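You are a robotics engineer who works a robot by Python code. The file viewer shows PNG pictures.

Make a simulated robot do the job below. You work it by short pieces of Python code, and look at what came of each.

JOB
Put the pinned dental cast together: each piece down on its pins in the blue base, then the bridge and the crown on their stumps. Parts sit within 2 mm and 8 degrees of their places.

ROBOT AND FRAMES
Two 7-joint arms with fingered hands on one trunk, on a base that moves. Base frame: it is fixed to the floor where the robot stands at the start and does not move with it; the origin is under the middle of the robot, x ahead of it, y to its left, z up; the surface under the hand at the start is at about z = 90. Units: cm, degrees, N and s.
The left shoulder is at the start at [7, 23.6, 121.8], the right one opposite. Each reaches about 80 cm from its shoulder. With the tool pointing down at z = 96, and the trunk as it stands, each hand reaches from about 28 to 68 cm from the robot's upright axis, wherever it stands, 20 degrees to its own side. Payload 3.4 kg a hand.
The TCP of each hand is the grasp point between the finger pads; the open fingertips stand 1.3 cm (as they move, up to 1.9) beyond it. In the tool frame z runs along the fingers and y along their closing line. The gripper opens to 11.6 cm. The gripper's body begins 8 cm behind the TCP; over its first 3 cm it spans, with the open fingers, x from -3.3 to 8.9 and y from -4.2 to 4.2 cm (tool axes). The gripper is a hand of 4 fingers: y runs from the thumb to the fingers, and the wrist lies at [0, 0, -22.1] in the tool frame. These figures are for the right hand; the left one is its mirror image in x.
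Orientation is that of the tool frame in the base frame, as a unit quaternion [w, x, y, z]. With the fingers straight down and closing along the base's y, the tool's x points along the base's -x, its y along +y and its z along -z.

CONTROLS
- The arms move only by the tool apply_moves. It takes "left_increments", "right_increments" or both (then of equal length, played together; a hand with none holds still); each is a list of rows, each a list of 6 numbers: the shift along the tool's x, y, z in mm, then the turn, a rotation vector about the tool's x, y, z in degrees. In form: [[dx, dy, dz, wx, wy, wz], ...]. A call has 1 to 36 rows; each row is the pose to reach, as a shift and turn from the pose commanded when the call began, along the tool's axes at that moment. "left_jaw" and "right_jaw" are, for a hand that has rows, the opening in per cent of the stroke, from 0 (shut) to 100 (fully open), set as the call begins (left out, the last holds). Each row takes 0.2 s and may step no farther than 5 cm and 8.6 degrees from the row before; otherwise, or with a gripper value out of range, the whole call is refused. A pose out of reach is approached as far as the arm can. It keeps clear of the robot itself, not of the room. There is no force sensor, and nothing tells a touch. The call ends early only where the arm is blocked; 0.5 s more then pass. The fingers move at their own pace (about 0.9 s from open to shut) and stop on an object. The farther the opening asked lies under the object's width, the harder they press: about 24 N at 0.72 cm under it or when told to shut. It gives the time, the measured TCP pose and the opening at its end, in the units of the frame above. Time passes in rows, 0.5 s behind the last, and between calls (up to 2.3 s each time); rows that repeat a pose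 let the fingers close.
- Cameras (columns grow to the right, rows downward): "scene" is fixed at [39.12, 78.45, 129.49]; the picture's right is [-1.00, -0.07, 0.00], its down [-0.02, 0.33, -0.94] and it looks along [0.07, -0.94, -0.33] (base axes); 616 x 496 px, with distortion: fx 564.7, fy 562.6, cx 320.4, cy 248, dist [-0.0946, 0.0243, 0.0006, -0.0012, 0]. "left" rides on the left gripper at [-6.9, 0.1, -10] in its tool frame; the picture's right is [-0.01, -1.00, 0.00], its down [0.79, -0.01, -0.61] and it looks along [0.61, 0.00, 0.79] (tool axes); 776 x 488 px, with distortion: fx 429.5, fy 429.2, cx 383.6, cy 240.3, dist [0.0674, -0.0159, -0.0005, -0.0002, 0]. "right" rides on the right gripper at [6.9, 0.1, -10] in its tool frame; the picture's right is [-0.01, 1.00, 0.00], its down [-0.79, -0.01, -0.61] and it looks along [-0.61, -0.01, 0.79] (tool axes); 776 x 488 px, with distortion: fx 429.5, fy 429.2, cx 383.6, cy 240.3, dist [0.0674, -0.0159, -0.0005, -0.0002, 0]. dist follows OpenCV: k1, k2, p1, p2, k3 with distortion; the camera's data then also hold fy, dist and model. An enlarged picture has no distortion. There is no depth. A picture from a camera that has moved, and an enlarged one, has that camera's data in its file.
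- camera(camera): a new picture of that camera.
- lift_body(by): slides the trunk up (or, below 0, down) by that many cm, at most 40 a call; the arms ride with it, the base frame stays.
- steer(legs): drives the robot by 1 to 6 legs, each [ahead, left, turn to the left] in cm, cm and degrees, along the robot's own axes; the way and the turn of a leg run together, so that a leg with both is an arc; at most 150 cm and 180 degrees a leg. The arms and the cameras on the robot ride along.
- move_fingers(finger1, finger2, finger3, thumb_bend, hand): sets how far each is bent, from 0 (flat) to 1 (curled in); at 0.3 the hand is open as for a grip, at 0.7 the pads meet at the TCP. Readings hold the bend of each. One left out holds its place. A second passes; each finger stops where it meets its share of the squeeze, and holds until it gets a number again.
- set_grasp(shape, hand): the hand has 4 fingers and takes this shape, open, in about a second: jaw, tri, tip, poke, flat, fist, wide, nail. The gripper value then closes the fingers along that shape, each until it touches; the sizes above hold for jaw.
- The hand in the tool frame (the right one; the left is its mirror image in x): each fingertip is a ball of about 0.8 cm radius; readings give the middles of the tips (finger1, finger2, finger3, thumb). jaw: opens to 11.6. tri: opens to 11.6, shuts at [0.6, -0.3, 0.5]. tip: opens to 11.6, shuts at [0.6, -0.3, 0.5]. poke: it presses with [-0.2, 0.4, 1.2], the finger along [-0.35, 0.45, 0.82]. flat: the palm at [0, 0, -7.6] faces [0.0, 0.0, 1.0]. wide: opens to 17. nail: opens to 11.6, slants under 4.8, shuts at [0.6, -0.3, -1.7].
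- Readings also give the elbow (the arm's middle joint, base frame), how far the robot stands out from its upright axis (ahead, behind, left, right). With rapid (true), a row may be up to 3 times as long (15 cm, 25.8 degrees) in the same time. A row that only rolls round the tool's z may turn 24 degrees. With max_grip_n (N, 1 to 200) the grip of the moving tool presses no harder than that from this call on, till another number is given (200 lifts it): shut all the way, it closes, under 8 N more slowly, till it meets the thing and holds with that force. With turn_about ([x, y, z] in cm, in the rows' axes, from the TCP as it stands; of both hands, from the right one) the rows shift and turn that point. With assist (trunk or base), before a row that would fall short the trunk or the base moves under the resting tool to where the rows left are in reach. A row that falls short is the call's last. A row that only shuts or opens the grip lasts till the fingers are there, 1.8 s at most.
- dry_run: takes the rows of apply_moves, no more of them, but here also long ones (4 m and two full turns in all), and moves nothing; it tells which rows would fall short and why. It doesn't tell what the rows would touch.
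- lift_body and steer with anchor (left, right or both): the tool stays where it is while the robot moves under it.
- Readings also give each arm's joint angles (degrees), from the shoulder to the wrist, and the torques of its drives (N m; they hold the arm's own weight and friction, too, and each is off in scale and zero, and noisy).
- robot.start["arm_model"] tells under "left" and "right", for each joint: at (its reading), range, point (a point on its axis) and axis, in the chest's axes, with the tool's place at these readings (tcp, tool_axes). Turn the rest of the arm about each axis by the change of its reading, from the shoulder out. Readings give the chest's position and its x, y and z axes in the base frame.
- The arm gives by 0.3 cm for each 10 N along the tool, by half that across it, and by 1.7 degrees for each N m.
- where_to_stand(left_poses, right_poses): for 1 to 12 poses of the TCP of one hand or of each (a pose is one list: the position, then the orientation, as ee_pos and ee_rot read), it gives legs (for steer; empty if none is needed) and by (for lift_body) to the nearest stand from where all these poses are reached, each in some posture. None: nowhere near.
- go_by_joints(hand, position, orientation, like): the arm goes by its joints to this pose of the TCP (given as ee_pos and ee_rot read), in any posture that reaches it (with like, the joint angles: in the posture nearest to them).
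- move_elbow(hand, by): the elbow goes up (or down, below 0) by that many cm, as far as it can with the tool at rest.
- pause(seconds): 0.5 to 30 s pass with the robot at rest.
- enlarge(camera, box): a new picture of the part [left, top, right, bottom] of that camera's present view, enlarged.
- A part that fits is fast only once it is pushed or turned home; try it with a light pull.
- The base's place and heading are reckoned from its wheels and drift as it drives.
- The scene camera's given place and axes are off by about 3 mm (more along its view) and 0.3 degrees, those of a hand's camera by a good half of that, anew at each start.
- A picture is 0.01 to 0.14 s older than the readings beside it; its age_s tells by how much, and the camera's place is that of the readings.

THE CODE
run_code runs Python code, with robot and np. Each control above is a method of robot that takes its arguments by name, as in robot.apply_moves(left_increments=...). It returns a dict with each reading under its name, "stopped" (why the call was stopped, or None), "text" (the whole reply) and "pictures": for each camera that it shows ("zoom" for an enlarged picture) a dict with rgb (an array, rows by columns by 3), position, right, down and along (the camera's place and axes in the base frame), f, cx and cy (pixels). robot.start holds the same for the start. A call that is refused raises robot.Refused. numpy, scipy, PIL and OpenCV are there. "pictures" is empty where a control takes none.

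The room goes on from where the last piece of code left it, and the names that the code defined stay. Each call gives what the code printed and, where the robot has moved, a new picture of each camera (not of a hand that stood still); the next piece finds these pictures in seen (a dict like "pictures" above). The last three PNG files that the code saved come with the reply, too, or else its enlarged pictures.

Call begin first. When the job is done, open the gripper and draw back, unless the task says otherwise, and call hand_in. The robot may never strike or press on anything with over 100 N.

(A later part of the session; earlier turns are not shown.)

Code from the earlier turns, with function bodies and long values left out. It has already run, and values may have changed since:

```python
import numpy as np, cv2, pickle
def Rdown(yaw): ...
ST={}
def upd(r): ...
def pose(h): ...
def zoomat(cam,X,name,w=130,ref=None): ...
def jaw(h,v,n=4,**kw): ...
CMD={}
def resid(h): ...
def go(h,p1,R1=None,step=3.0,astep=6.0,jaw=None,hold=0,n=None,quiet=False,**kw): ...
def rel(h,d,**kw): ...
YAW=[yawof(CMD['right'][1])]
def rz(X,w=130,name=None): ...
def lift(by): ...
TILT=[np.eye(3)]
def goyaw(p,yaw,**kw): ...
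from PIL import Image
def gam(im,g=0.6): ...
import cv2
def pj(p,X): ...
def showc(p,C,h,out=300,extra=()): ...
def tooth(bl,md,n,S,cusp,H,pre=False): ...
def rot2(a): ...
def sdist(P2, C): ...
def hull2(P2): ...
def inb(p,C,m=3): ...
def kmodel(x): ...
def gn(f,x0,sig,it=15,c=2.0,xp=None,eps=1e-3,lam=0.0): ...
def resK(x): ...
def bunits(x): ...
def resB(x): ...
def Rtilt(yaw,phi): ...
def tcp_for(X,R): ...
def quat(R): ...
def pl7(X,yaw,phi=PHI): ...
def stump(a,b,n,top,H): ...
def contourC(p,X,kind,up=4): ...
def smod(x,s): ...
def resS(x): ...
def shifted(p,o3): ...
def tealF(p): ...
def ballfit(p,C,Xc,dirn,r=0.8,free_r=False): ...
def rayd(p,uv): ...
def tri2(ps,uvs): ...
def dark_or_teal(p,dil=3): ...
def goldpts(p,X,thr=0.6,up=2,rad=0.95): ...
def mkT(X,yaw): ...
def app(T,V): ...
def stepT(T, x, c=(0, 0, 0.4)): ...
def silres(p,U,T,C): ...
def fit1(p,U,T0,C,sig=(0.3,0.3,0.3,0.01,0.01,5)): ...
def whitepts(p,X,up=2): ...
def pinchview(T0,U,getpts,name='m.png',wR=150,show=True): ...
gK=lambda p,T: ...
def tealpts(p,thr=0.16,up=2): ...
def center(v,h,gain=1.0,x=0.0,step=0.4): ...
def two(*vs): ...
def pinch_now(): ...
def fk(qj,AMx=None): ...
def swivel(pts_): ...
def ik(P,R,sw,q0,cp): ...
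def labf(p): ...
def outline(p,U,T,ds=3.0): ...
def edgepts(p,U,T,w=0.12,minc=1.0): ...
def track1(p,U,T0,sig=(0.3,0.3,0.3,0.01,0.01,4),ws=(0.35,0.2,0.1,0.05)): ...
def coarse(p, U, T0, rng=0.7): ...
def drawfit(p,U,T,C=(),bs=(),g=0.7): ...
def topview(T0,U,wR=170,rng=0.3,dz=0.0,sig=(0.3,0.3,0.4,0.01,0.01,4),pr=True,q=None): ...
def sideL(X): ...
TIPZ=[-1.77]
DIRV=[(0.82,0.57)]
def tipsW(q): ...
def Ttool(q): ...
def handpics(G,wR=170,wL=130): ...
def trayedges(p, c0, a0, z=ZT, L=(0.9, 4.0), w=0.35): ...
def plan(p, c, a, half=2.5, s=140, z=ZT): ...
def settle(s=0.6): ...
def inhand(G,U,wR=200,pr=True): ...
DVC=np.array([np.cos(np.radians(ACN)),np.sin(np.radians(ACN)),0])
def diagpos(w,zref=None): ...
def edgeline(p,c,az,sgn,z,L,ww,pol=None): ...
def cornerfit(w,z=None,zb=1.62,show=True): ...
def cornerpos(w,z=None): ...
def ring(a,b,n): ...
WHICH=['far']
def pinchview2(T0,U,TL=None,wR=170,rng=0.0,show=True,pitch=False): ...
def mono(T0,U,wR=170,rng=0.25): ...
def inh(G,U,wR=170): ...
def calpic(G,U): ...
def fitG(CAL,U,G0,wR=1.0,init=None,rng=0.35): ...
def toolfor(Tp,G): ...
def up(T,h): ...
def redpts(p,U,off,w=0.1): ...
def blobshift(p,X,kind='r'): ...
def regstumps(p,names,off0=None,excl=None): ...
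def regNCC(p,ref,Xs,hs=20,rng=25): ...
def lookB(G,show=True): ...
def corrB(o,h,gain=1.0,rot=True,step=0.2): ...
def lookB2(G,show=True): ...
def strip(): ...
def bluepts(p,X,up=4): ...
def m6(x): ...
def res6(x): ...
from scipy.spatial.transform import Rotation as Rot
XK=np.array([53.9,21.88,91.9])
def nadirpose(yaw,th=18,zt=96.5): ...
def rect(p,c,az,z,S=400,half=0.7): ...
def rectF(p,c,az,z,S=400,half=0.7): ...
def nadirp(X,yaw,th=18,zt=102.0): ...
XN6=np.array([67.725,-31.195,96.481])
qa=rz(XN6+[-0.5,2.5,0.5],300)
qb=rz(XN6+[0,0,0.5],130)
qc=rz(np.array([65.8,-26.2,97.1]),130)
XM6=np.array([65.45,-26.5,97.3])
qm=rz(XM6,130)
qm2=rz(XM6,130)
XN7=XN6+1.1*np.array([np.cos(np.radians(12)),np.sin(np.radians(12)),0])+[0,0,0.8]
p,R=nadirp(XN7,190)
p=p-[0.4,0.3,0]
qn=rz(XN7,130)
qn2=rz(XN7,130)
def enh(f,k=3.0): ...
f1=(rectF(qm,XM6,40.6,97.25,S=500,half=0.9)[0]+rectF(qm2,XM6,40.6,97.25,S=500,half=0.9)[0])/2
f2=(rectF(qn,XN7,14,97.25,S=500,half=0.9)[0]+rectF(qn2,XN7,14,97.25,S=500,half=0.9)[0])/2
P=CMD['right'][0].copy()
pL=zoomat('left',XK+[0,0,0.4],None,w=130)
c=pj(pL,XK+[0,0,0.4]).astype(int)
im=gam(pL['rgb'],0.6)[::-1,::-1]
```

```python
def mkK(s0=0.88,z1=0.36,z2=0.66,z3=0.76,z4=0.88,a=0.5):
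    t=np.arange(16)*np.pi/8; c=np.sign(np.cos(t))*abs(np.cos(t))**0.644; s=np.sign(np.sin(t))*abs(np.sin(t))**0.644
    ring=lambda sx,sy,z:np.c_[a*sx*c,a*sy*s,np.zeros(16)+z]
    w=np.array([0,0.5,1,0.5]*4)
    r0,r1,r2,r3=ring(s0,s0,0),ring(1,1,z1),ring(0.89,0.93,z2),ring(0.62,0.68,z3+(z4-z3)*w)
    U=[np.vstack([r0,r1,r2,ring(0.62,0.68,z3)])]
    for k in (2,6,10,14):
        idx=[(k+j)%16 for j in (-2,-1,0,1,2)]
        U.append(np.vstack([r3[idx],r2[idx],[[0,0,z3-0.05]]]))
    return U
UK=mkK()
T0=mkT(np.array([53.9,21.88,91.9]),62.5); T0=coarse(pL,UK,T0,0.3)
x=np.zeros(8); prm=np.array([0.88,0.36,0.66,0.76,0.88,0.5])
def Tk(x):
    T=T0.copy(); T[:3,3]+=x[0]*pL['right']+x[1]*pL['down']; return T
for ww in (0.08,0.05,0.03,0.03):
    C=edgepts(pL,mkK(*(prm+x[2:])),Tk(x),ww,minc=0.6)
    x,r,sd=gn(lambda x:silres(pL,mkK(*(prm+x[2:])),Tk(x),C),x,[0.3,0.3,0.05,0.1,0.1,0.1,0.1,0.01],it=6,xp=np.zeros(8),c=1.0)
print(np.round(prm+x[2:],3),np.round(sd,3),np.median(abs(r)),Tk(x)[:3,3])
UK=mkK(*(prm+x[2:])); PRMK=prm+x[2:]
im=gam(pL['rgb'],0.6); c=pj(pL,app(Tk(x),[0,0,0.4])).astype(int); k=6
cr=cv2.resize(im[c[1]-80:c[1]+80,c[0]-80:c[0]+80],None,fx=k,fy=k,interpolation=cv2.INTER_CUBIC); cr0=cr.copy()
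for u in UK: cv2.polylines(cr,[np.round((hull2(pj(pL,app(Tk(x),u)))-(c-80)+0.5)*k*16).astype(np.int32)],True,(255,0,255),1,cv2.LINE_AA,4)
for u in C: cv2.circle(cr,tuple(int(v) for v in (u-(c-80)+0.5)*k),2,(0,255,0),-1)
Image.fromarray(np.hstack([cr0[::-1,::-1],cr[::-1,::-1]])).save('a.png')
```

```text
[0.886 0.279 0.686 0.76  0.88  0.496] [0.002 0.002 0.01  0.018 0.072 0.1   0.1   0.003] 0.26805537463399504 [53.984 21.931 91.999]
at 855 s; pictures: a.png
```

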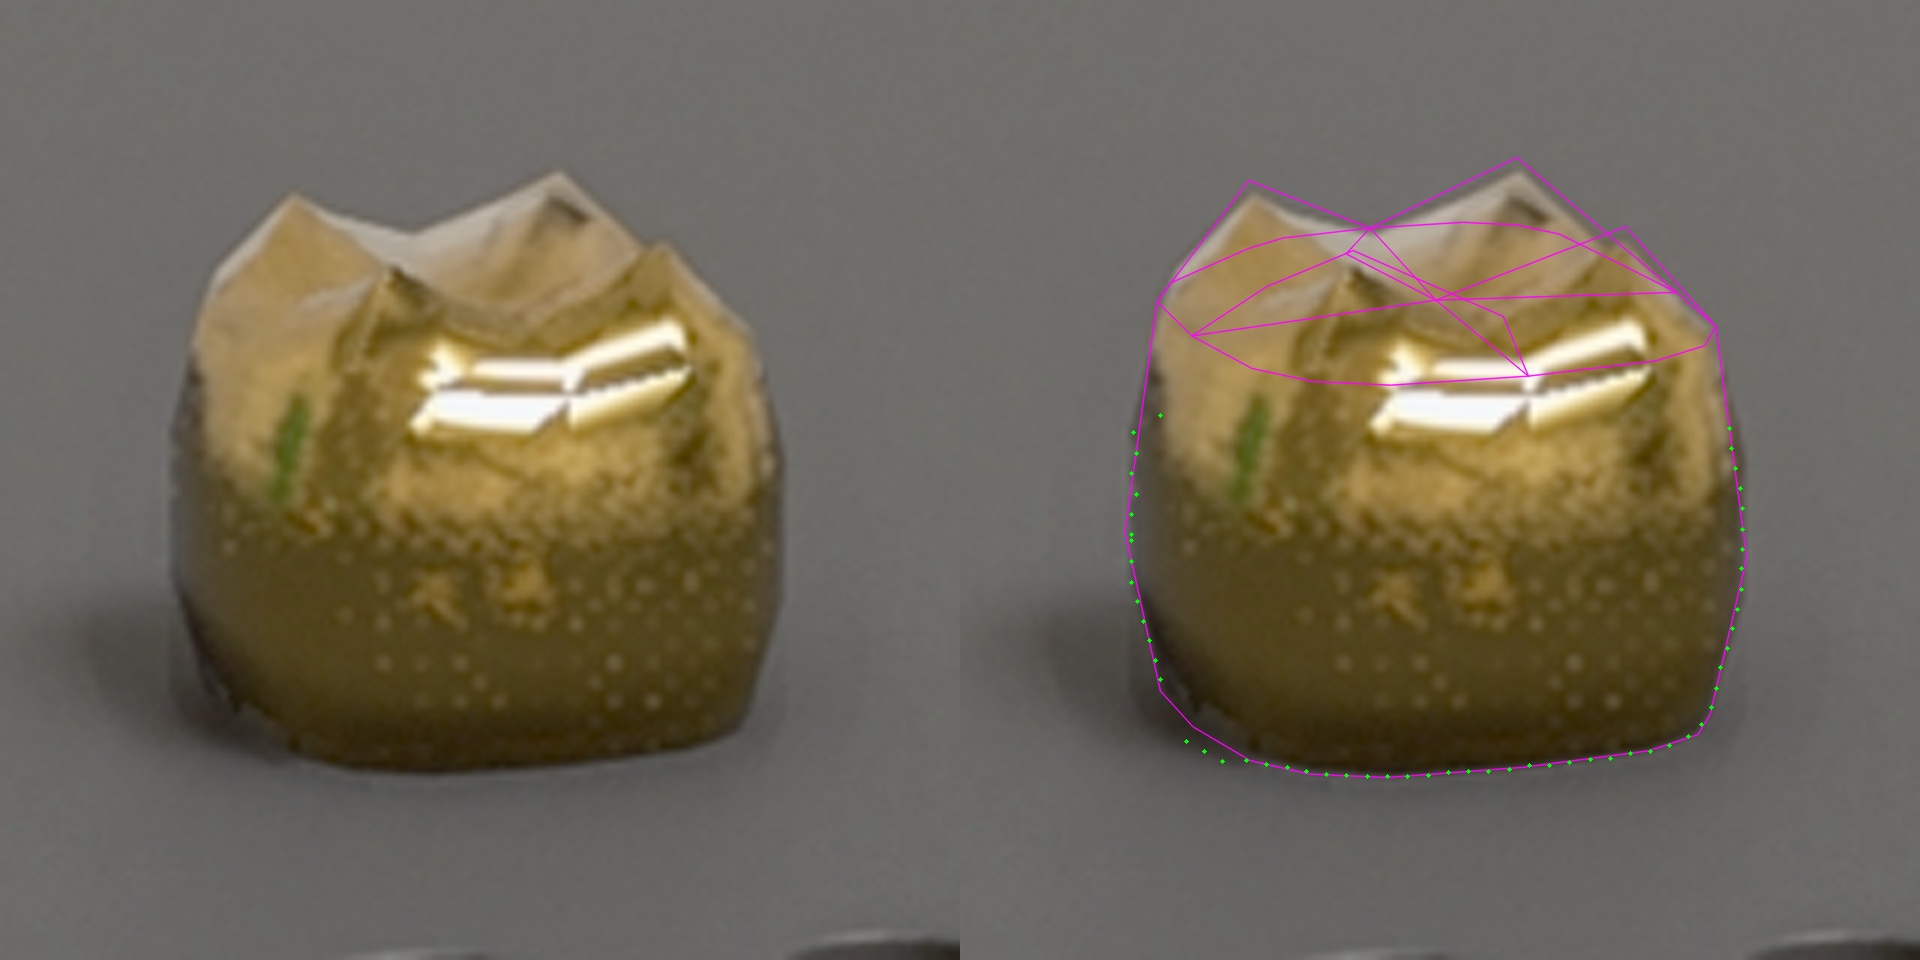

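```python
OM=[-0.002]
def outline(p,U,T,ds=3.0):
    Ps=[pj(p,app(T,u)) for u in U]; out=[]
    for i,P2 in enumerate(Ps):
        Hh=hull2(P2); c=Hh.mean(0); E=np.roll(Hh,-1,0)-Hh; Ln=np.linalg.norm(E,axis=1); cs=np.r_[0,np.cumsum(Ln)]
        s=np.arange(0,cs[-1],ds); j=np.searchsorted(cs,s,side='right')-1
        Q=Hh[j]+E[j]*((s-cs[j])/Ln[j])[:,None]; Nn=np.stack([E[j,1],-E[j,0]],1)/Ln[j,None]; Nn*=np.sign(((Q-c)*Nn).sum(1))[:,None]
        ok=np.ones(len(Q),bool); sc=p['f']/np.dot(T[:3,3]-p['position'],p['along'])
        for k2,P3 in enumerate(Ps):
            if k2!=i: ok&=sdist(P3,Q)>OM[0]*sc
        out.append(np.c_[Q,Nn][ok])
    return np.vstack(out),sc
def mkK(s0=0.885,z1=0.25,z1b=0.45,z2=0.62,dz2=0.04,z3=0.745,z4=0.853,a=0.498):
    t=np.arange(16)*np.pi/8; c=np.sign(np.cos(t))*abs(np.cos(t))**0.644; s=np.sign(np.sin(t))*abs(np.sin(t))**0.644
    ring=lambda sx,sy,z:np.c_[a*sx*c,a*sy*s,np.zeros(16)+z]
    w=np.array([0,0.5,1,0.5]*4)
    r0,r1,r1b,r2,r3=ring(s0,s0,0),ring(.99,.99,z1),ring(1,1,z1b),ring(0.89,0.93,z2+dz2*w),ring(0.62,0.68,z3+(z4-z3)*w)
    U=[np.vstack([r0,r1,r1b,r2,ring(0.62,0.68,z3)])]
    for k in (2,6,10,14):
        idx=[(k+j)%16 for j in (-2,-1,0,1,2)]
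        U.append(np.vstack([r3[idx],r2[idx],[[0,0,z3-0.05]]]))
    return U
prm=np.array([0.885,0.25,0.45,0.62,0.04,0.745,0.853,0.498]); x=np.r_[x[:2],np.zeros(8)]
for ww in (0.04,0.03,0.03):
    C=edgepts(pL,mkK(*(prm+x[2:])),Tk(x),ww,minc=0.6)
    x,r,sd=gn(lambda x:silres(pL,mkK(*(prm+x[2:])),Tk(x),C),x,[0.3,0.3,0.05,0.05,0.05,0.05,0.03,0.05,0.05,0.005],it=6,xp=np.zeros(10),c=1.0)
print(np.round(prm+x[2:],3),np.round(sd,3),np.median(abs(r)),Tk(x)[:3,3])
UK=mkK(*(prm+x[2:])); PRMK=prm+x[2:]
def crop(p,U,T,C=(),k=6,hs=80,g=0.6,flip=True,draw=True):
    im=np.pad(gam(p['rgb'],g),((200,200),(200,200),(0,0))); c=pj(p,app(T,[0,0,0.4])).astype(int)
    cr=cv2.resize(im[c[1]+200-hs:c[1]+200+hs,c[0]+200-hs:c[0]+200+hs],None,fx=k,fy=k,interpolation=cv2.INTER_CUBIC)
    if draw:
        for u in U: cv2.polylines(cr,[np.round((hull2(pj(p,app(T,u)))-(c-hs)+0.5)*k*16).astype(np.int32)],True,(255,0,255),1,cv2.LINE_AA,4)
        for u in C: cv2.circle(cr,tuple(int(v) for v in (u-(c-hs)+0.5)*k),2,(0,255,0),-1)
    return cr[::-1,::-1] if flip else cr
Image.fromarray(crop(pL,UK,Tk(x),C,k=5)).save('a.png')
upd(robot.set_grasp(shape='nail',hand='right')); print(ST['right_fingertips'],ST['right_grip_width'])
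jaw('right',22,n=4,max_grip_n=12)
```

```text
[0.89  0.208 0.375 0.648 0.017 0.745 0.854 0.49 ] [0.001 0.002 0.009 0.019 0.021 0.013 0.015 0.006 0.004 0.002] 0.27224861929974487 [53.984 21.931 91.998]
[[1.92, 6.64, 0.45], [-1.93, 6.35, 0.56], [-1.94, -6.45, 0.66], [1.71, -6.58, 0.49]] 11.61
jaw 22 w 2.6 [[1.95, 2.09, -1.76], [-1.87, 2.13, -1.76], [-1.92, -2.08, -1.74], [1.85, -2.02, -1.78]] [0.66, 0.65, 0.66, 0.48] [56.17, 20.64, 100.85]
at 858 s; pictures: scene, right, a.png
```

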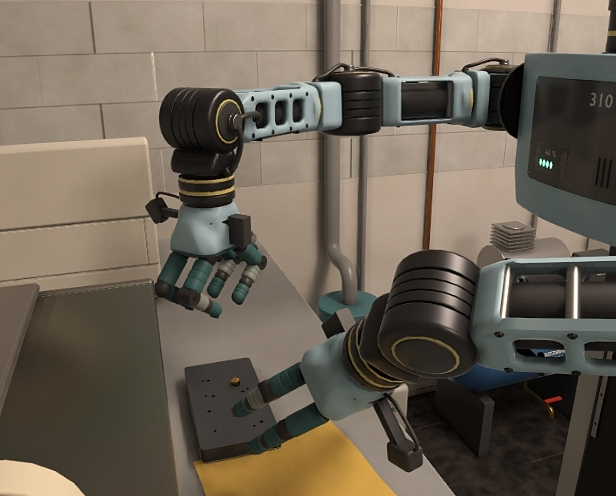

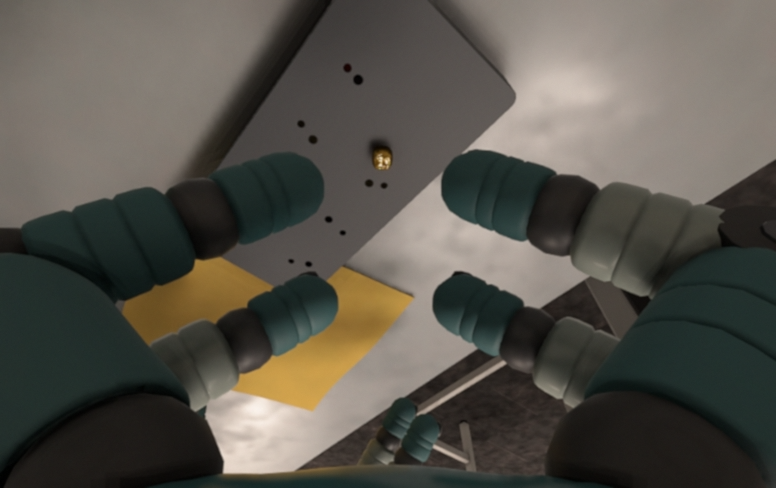

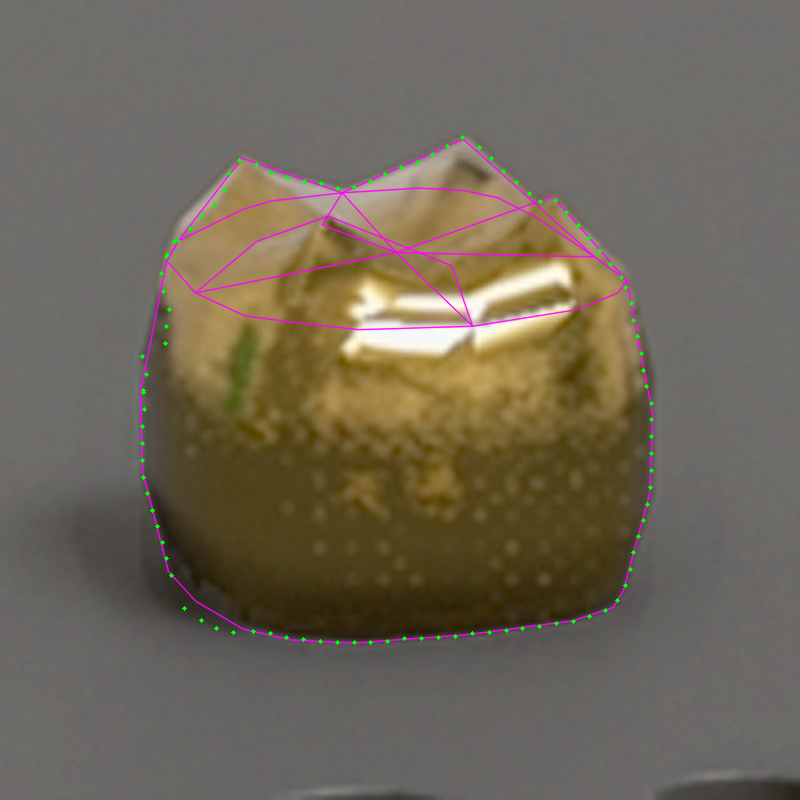

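```python
PIN=np.array([-1.9,0,-1.77]); TIPZ[0]=-1.77; DIRV[0]=(0.82,0.57)
TK=mkT(np.array([53.93,21.9,91.92]),62.5)
R=Rdown(152.5); r0=resid('right')[0]; print(r0)
go('right',tcp_for(TK[:3,3]+[0,0,4.0],R)-np.array([0.3,0.2,0]),R,quiet=True); YAW[0]=152.5
jaw('right',17,n=3)
rel('right',[0,0,-1.9],step=0.5,quiet=True); settle(0.5); print(resid('right'))
WHICH[0]='far'
v=pinchview2(TK,UK,rng=0.5)
```

```text
[ 0.17  0.14 -0.15]
jaw 17 w 1.91 [[1.88, 1.78, -1.75], [-1.87, 1.9, -1.72], [-1.8, -1.82, -1.68], [1.9, -1.83, -1.72]] [0.69, 0.68, 0.68, 0.48] [55.13, 20.98, 94.37]
(array([0.055, 0.047, 0.03 ]), array([ 0.168, -0.277,  1.373]))
part [53.89 21.95 92.02] yaw 60.0 balls [[-0.082, 2.092, 2.01], [-0.121, -1.544, 2.01]] mono [-0.156  0.277  1.956] t 862.5
at 862 s; pictures: scene, right, m.png
```

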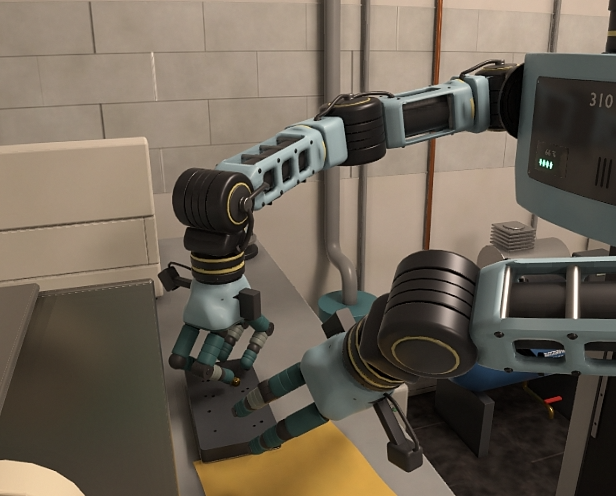

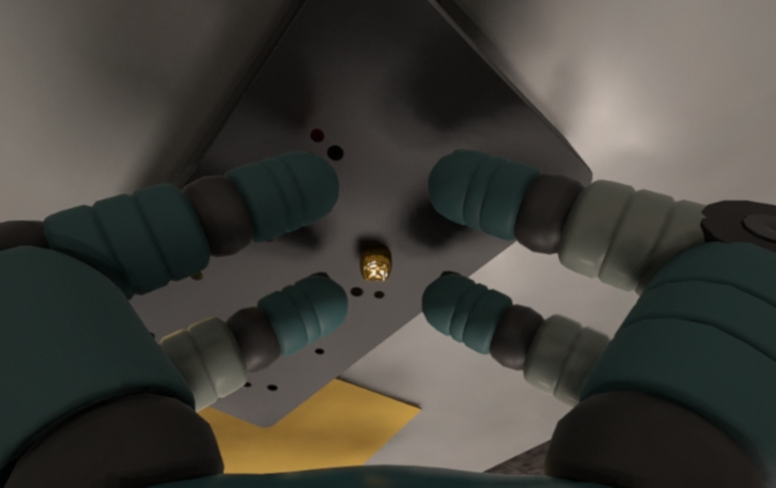

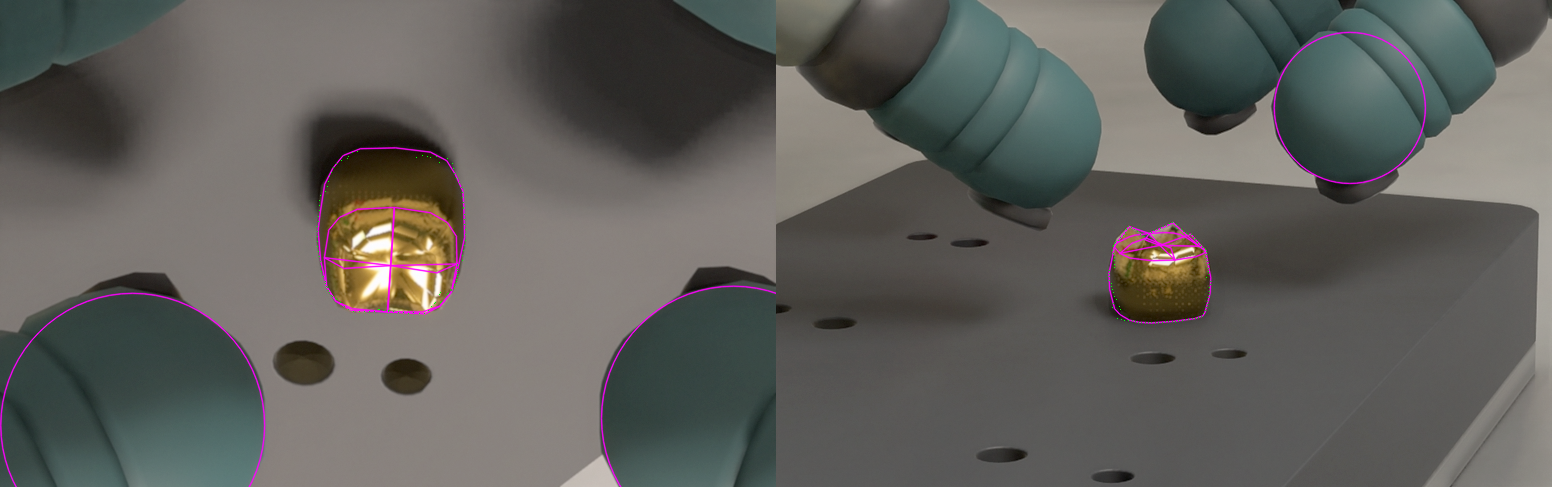

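```python
center(v,1.35,gain=0.9); settle(0.5)
v=pinchview2(v['T'],UK,rng=0.15); print(resid('right'))
```

```text
part [53.93 21.87 92.01] yaw 60.2 balls [[-0.013, 1.896, 1.279], [-0.054, -1.738, 1.279]] mono [0.541 0.093 1.904] t 864.0
(array([ 0.054,  0.027, -0.05 ]), array([ 0.057, -0.25 ,  1.373]))
at 864 s; pictures: scene, right, m.png
```

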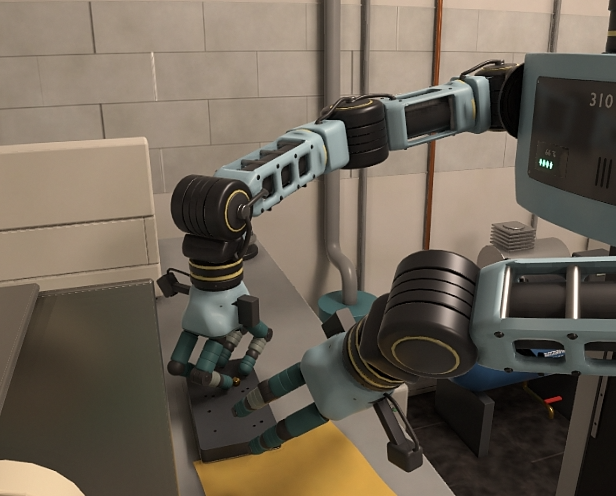

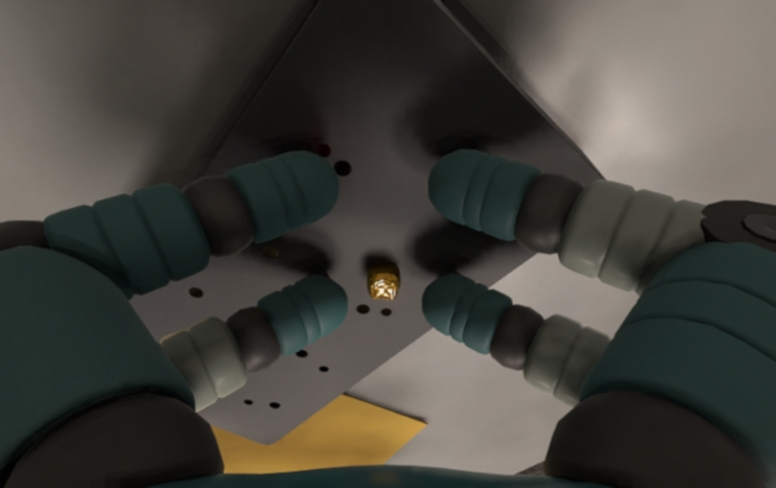

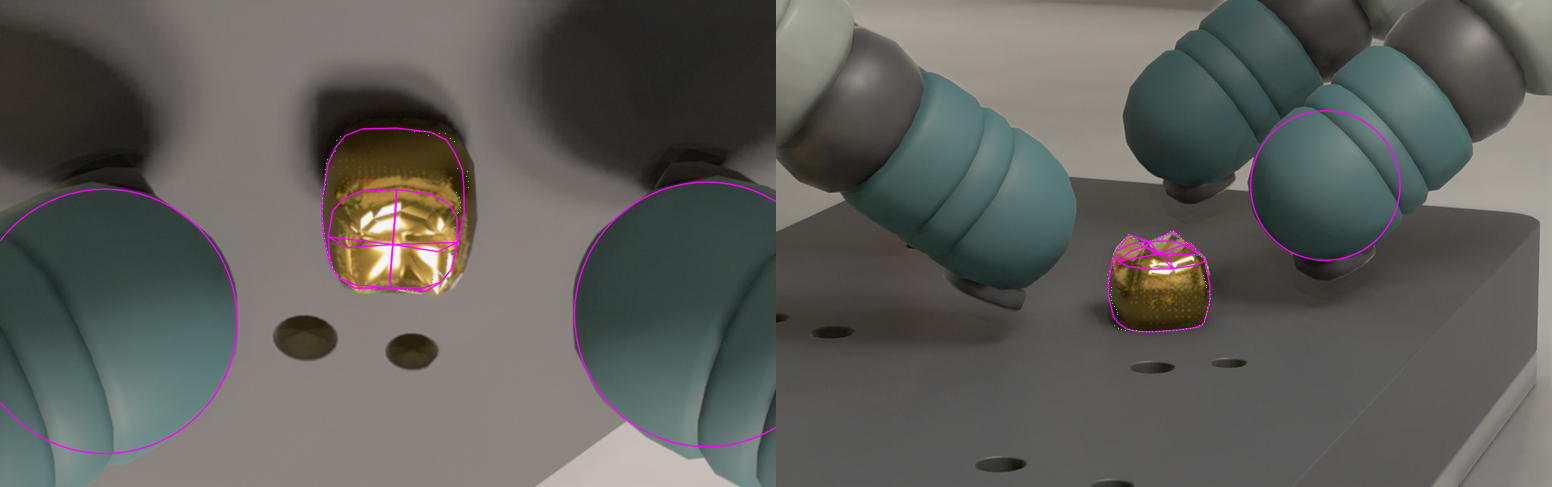

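```python
def trackK(p,T0,rng=0.3,yawsig=3,ws=(0.05,0.035,0.03),tilt=0.01):
    T1=coarse(p,UK,T0,rng) if rng else T0.copy()
    x=np.zeros(5)
    def TT(x): return stepT(T1,np.r_[x[0]*p['right']+x[1]*p['down'],x[2:5]])
    for w in ws:
        C=edgepts(p,UK,TT(x),w,minc=0.7)
        x,r,sd=gn(lambda x:silres(p,UK,TT(x),C),x,(0.1,0.1,tilt,tilt,yawsig),it=6,xp=np.zeros(5),c=1.2)
    return TT(x),C,np.median(abs(r))
def pv3(T0,rng=0.25,wR=170,left=True,yawsig=2):
    Xc=app(T0,[0,0,0.4]); q=rz(Xc+[0,0,0.2],wR); qL=zoomat('left',Xc+[0,0,0.4],None,w=130)
    P,R,tw,dw=tipsW(q); uv=[]; ims=[]; Ts=[]
    near=int(np.argmin([np.linalg.norm(t-qL['position']) for t in tw]))
    if WHICH[0]=='far': near=1-near
    for p in(q,qL):
        Ct=tealpts(p); T,C,e=trackK(p,T0,rng,yawsig=yawsig if p is q else 0.3); Ts.append(T)
        sh=0 if p is q else T[:3,3]-Ts[0][:3,3]
        bs=[ballfit(p,Ct,tw[i]+sh,dw[i]) if (p is q or i==near) else None for i in(0,1)]
        uv.append([pj(p,app(T,[0,0,0.4]))]+[b[0] if b else None for b in bs]); ims.append(drawfit(p,UK,T,C,bs))
    Xk=tri2((q,qL),(uv[0][0],uv[1][0])); base=Xk-np.array([0,0,0.4]); T=Ts[0].copy(); T[:3,3]=base
    o_=dict(T=T,q=q,qL=qL,uv=uv,ims=ims,Ts=Ts); two(o_)
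    Bn=tri2((q,qL),(uv[0][1+near],uv[1][1+near]))
    def onh(uv_,z): d=rayd(q,uv_); return q['position']+d*(z-q['position'][2])/d[2]
    b0=onh(uv[0][0],Xk[2])-[0,0,0.4]; Bs=[onh(uv[0][1+i],Bn[2]) for i in(0,1)]
    ey=R[:,1].copy(); ey[2]=0; ey/=np.linalg.norm(ey); ex=np.cross(ey,[0,0,-1.0]); Fm=np.stack([ex,ey,[0,0,1.0]],1)
    rel_=[Fm.T@(b-b0) for b in Bs]; yaw=np.degrees(np.arctan2(T[1,0],T[0,0]))
    print('part',np.round(base,2),'yaw %.1f'%yaw,'balls',[np.round(b,3).tolist() for b in rel_],'t',ST['time'])
    o_.update(rel=rel_,F=Fm); return o_
v=pv3(mkT(np.array([53.9,21.9,92.0]),62.5))
```

```text
part [53.93 21.84 92.01] yaw 61.1 balls [[-0.007, 1.852, 1.289], [-0.049, -1.778, 1.289]] t 864.0
at 864 s; pictures: m.png
```

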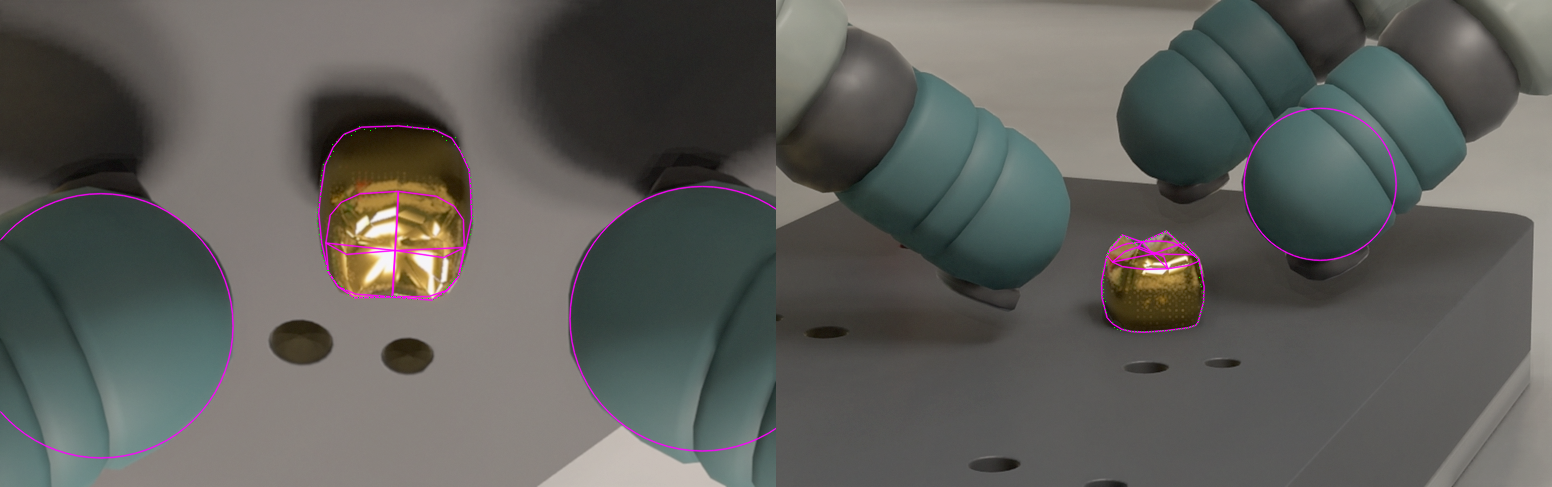

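```python
jaw('right',11,n=3); lift(-0.13); settle(0.5)
v=pv3(v['T'],rng=0.15)
```

```text
jaw 11 w 1.36 [[1.95, 1.37, -1.76], [-1.93, 1.48, -1.87], [-1.89, -1.56, -1.84], [1.87, -1.43, -1.84]] [0.72, 0.71, 0.71, 0.48] [55.57, 21.03, 91.55]
part [54.   21.85 92.03] yaw 61.2 balls [[0.022, 1.481, 1.261], [-0.006, -1.427, 1.261]] t 866.1
at 866 s; pictures: scene, right, m.png
```

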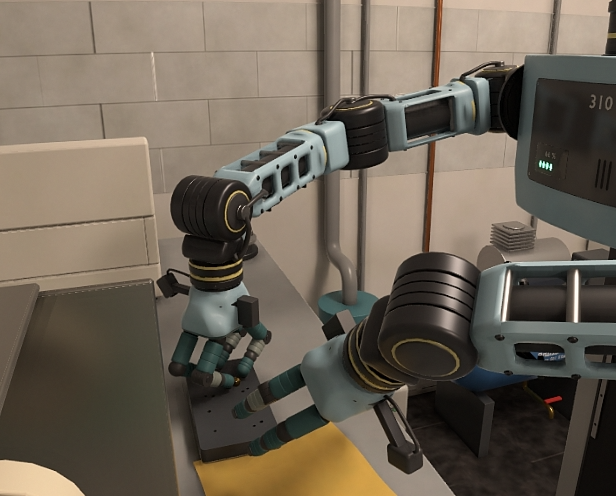

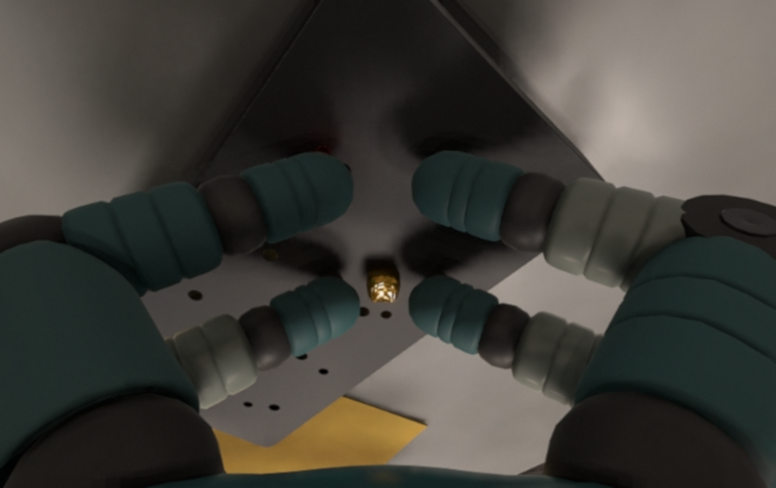

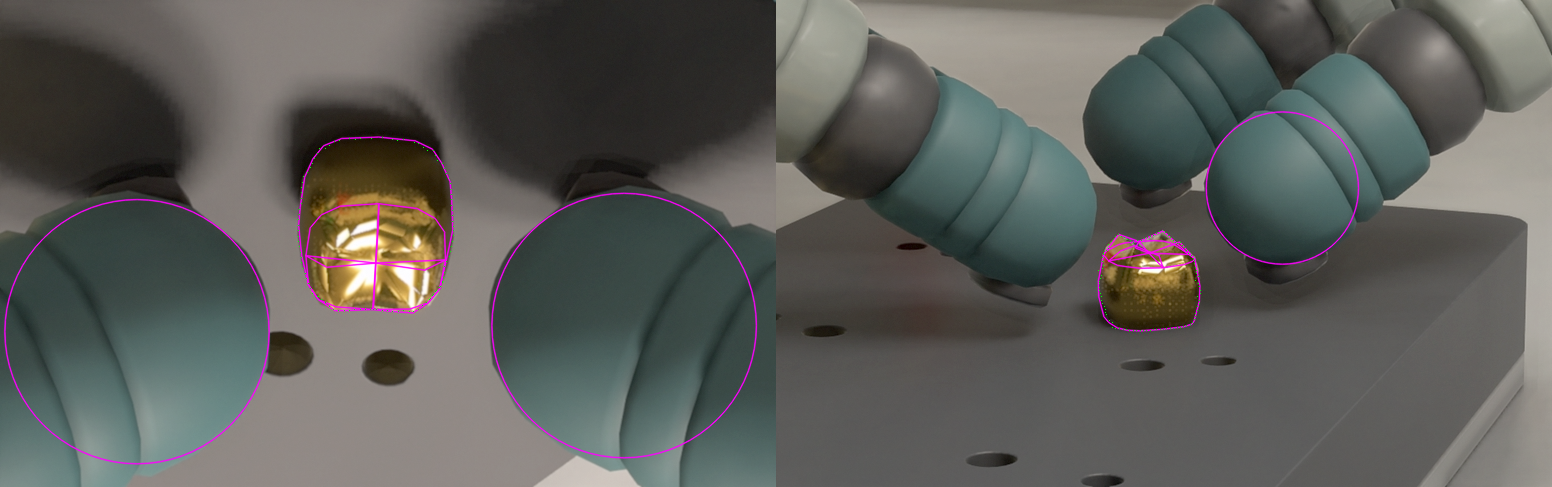

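```python
lift(-0.12); settle(0.5)
v=pv3(v['T'],rng=0.15)
jaw('right',0,n=6,max_grip_n=6)
v2=pv3(v['T'],rng=0.15)
```

```text
part [53.98 21.83 91.92] yaw 61.2 balls [[0.022, 1.477, 1.1], [-0.015, -1.493, 1.1]] t 867.4
jaw 0 w 0.01 [[1.86, 0.65, -1.78], [-1.95, 0.76, -1.77], [-1.9, -0.79, -1.84], [1.85, -0.71, -1.83]] [0.76, 0.75, 0.75, 0.54] [55.56, 21.09, 91.39]
part [54.17 21.67 91.87] yaw 62.0 balls [[-0.305, 0.625, 1.306], [-0.321, -1.039, 1.306]] t 869.1
at 869 s; pictures: scene, right, m.png
```

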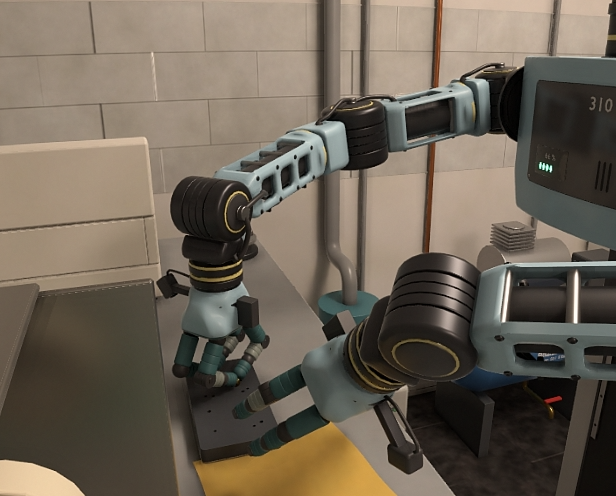

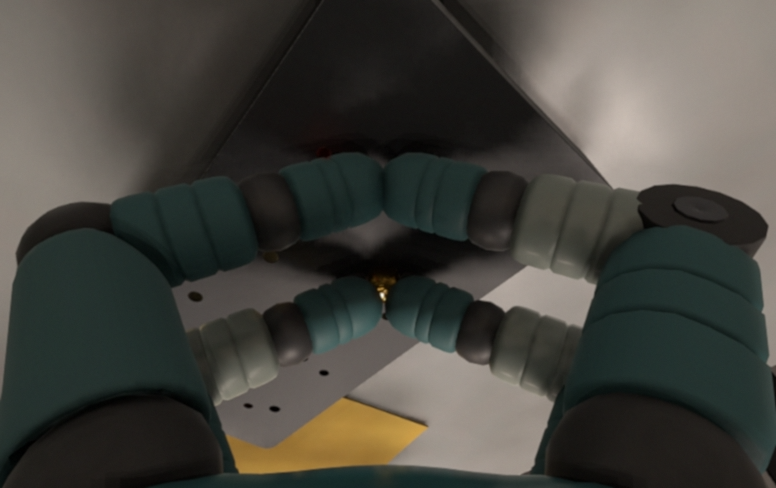

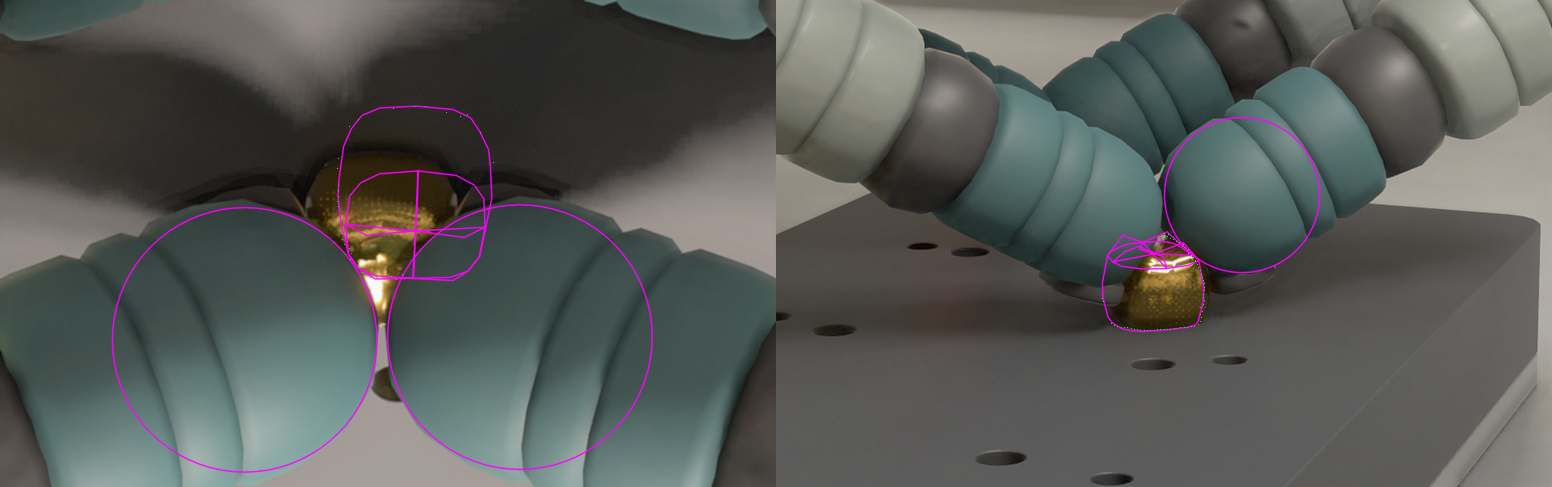

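```python
TK0=v['T'].copy()
def look2(X,wR=170):
    q=rz(X+[0,0,0.6],wR); qL=zoomat('left',X+[0,0,0.4],None,w=130)
    Image.fromarray(np.hstack([gam(q['rgb'],0.55),gam(qL['rgb'],0.6)[::-1,::-1]])).save('m.png'); return q,qL
lift(0.28); settle(0.4)
q,qL=look2(TK0[:3,3]); print(pose('right')[0],ST['right_fingertips'])
```

```text
Traceback (most recent call last):
  File "code220", line 5, in <module>
    lift(0.28); settle(0.4)
                ~~~~~~^^^^^
  File "code168", line 1, in settle
    def settle(s=0.6): upd(robot.pause(seconds=s))
                           ~~~~~~~~~~~^^^^^^^^^^^
Refused: 0.4 is not a number from 0.5 to 30
at 870 s; pictures: scene
```

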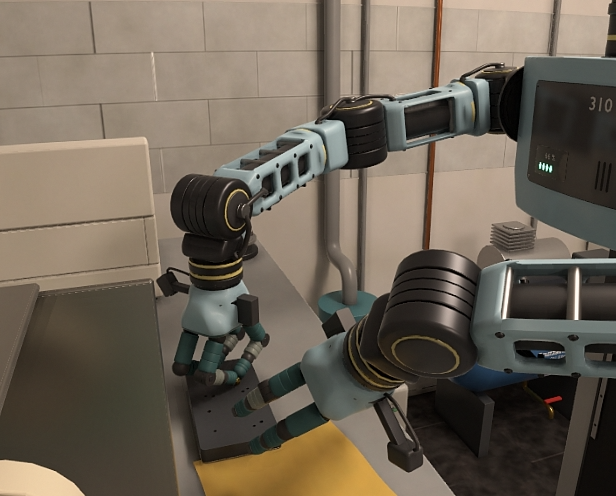

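```python
settle(0.5)
q,qL=look2(TK0[:3,3]); print(pose('right')[0],ST['right_fingertips'],resid('right'))
```

```text
[55.57 21.03 91.8 ] [[1.82, 0.58, -1.99], [-1.93, 0.87, -1.72], [-1.94, -0.84, -1.66], [1.86, -0.59, -1.81]] (array([0.064, 0.027, 0.18 ]), array([ 0.168, -0.277,  1.373]))
at 871 s; pictures: scene, m.png
```

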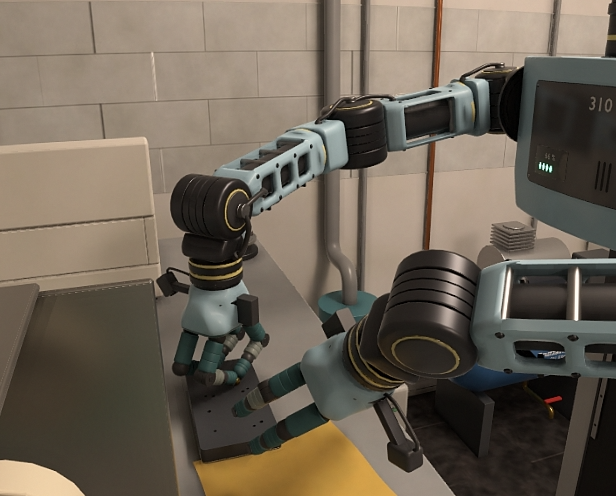

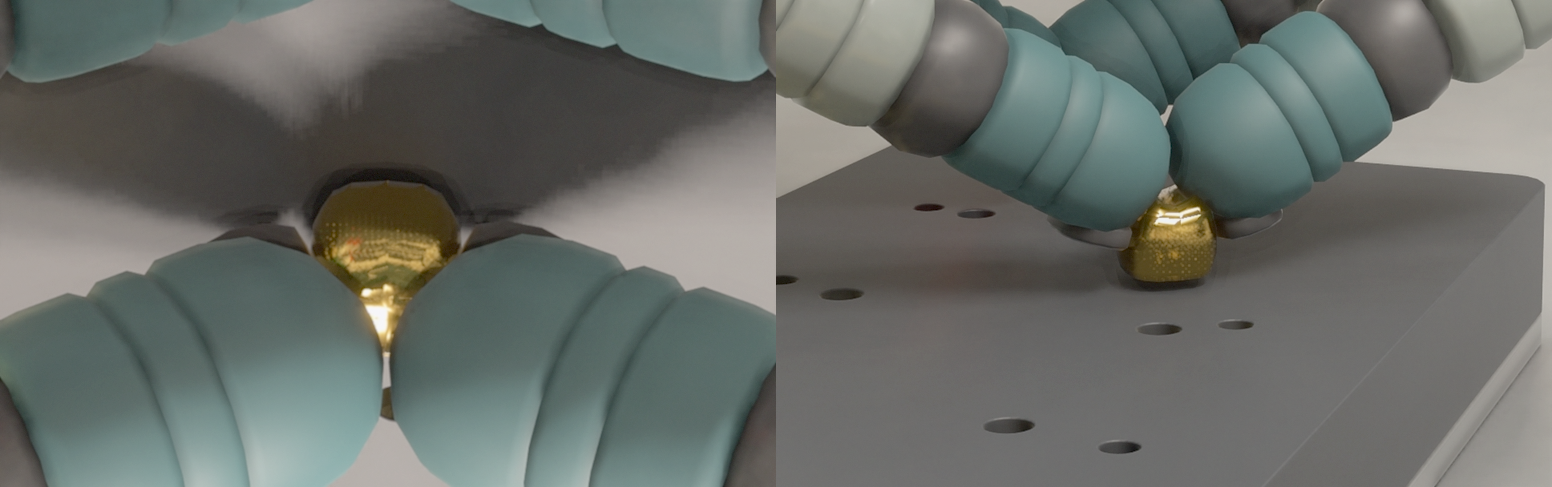

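```python
def gopin(X,yaw,n=None,step=0.5,astep=5):
    # move the pinch point on a straight line while turning about it
    P0,R0=CMD['right']; X0=P0+R0@PIN; y0=YAW[0]
    n=n or int(max(np.ceil(np.linalg.norm(X-X0)/step),np.ceil(abs(yaw-y0)/astep),1)); rows=[]
    for i in range(1,n+1):
        s=i/n; s=s*s*(3-2*s)*0.3+0.7*s; Ri=Rdown(y0+(yaw-y0)*s)@TILT[0]; Pi=X0+(X-X0)*s-Ri@PIN
        rows.append(list(R0.T@(Pi-P0)*10)+list(np.degrees(Rot.from_matrix(R0.T@Ri).as_rotvec())))
    r=upd(robot.apply_moves(right_increments=[[float(a) for a in row] for row in rows])); CMD['right']=(Pi,Ri); YAW[0]=yaw
    if r['stopped']: print('STOPPED',r['stopped'])
    return r
def pinch_read(): P,R=pose('right'); return P+R@PIN
X0=pinch_now(); print(X0,pinch_read())
gopin(X0+np.array([0.5,-2.6,-0.08]),110); print(pinch_read(),resid('right'))
Xr=pinch_read(); q,qL=look2(np.array([Xr[0],Xr[1],91.95]))
```

```text
[53.821 21.881 93.39 ] [53.856 21.861 93.564]
[54.493 19.312 93.452] (array([0.23 , 0.045, 0.15 ]), array([-0.075, -0.507,  1.349]))
at 873 s; pictures: scene, right, m.png
```

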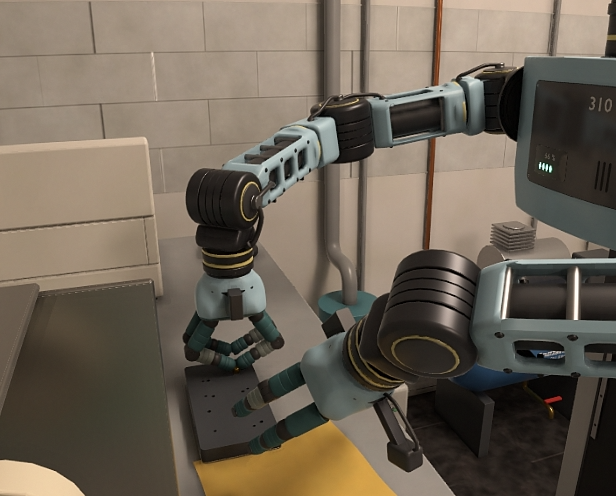

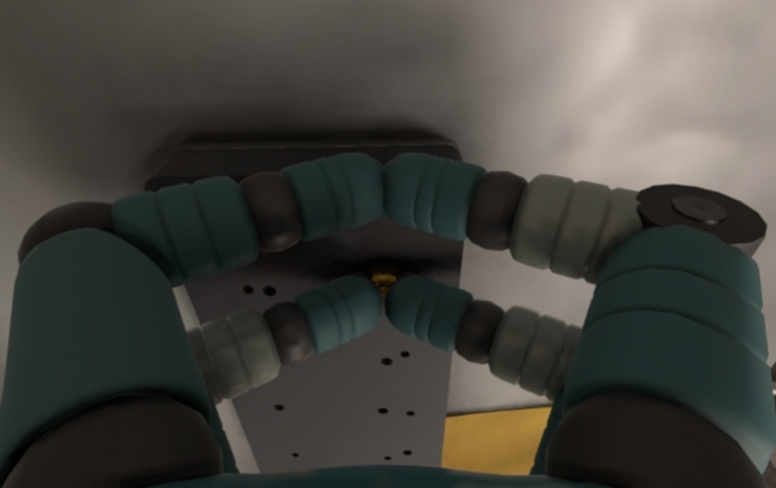

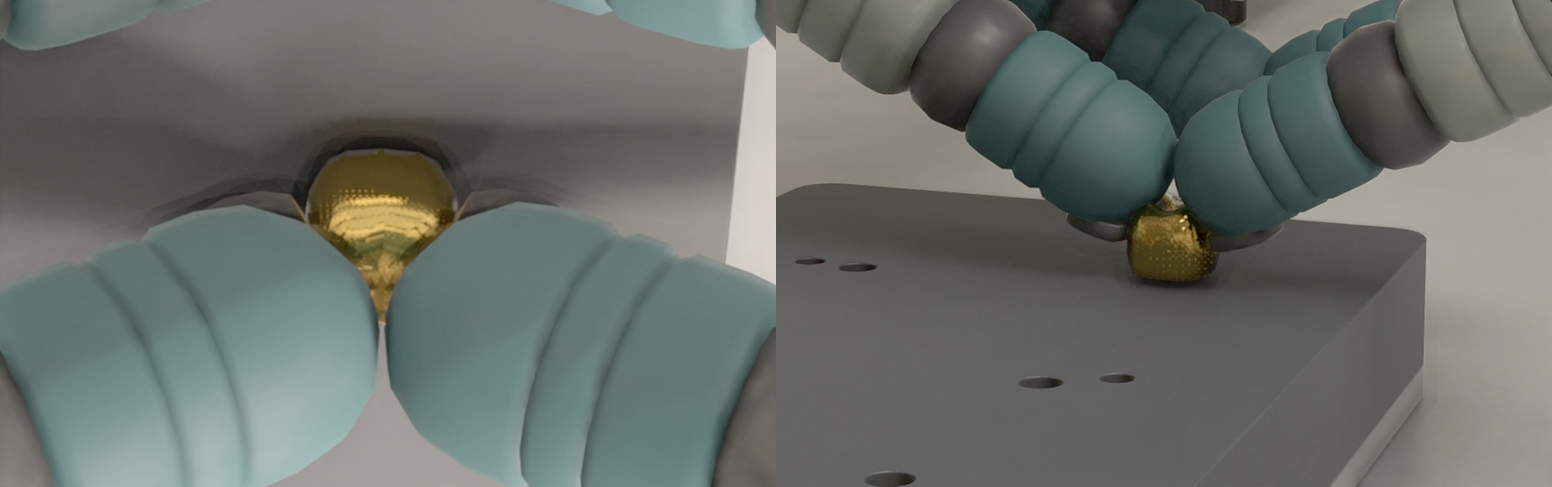

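```python
Xt=np.array([53.55,15.42,0])-DVC*1.7; Xt[2]=pinch_now()[2]; Xt[:2]-=np.array([0.3,0.05]); print(Xt)
gopin(Xt,66.5); print(pinch_read(),resid('right'))
Xr=pinch_read(); q,qL=look2(np.array([Xr[0],Xr[1],91.95]),wR=220)
```

```text
[53.898 16.941 93.31 ]
[54.017 16.953 93.285] (array([ 0.179, -0.009, -0.03 ]), array([-0.003, -0.413,  1.579]))
at 875 s; pictures: scene, right, m.png
```

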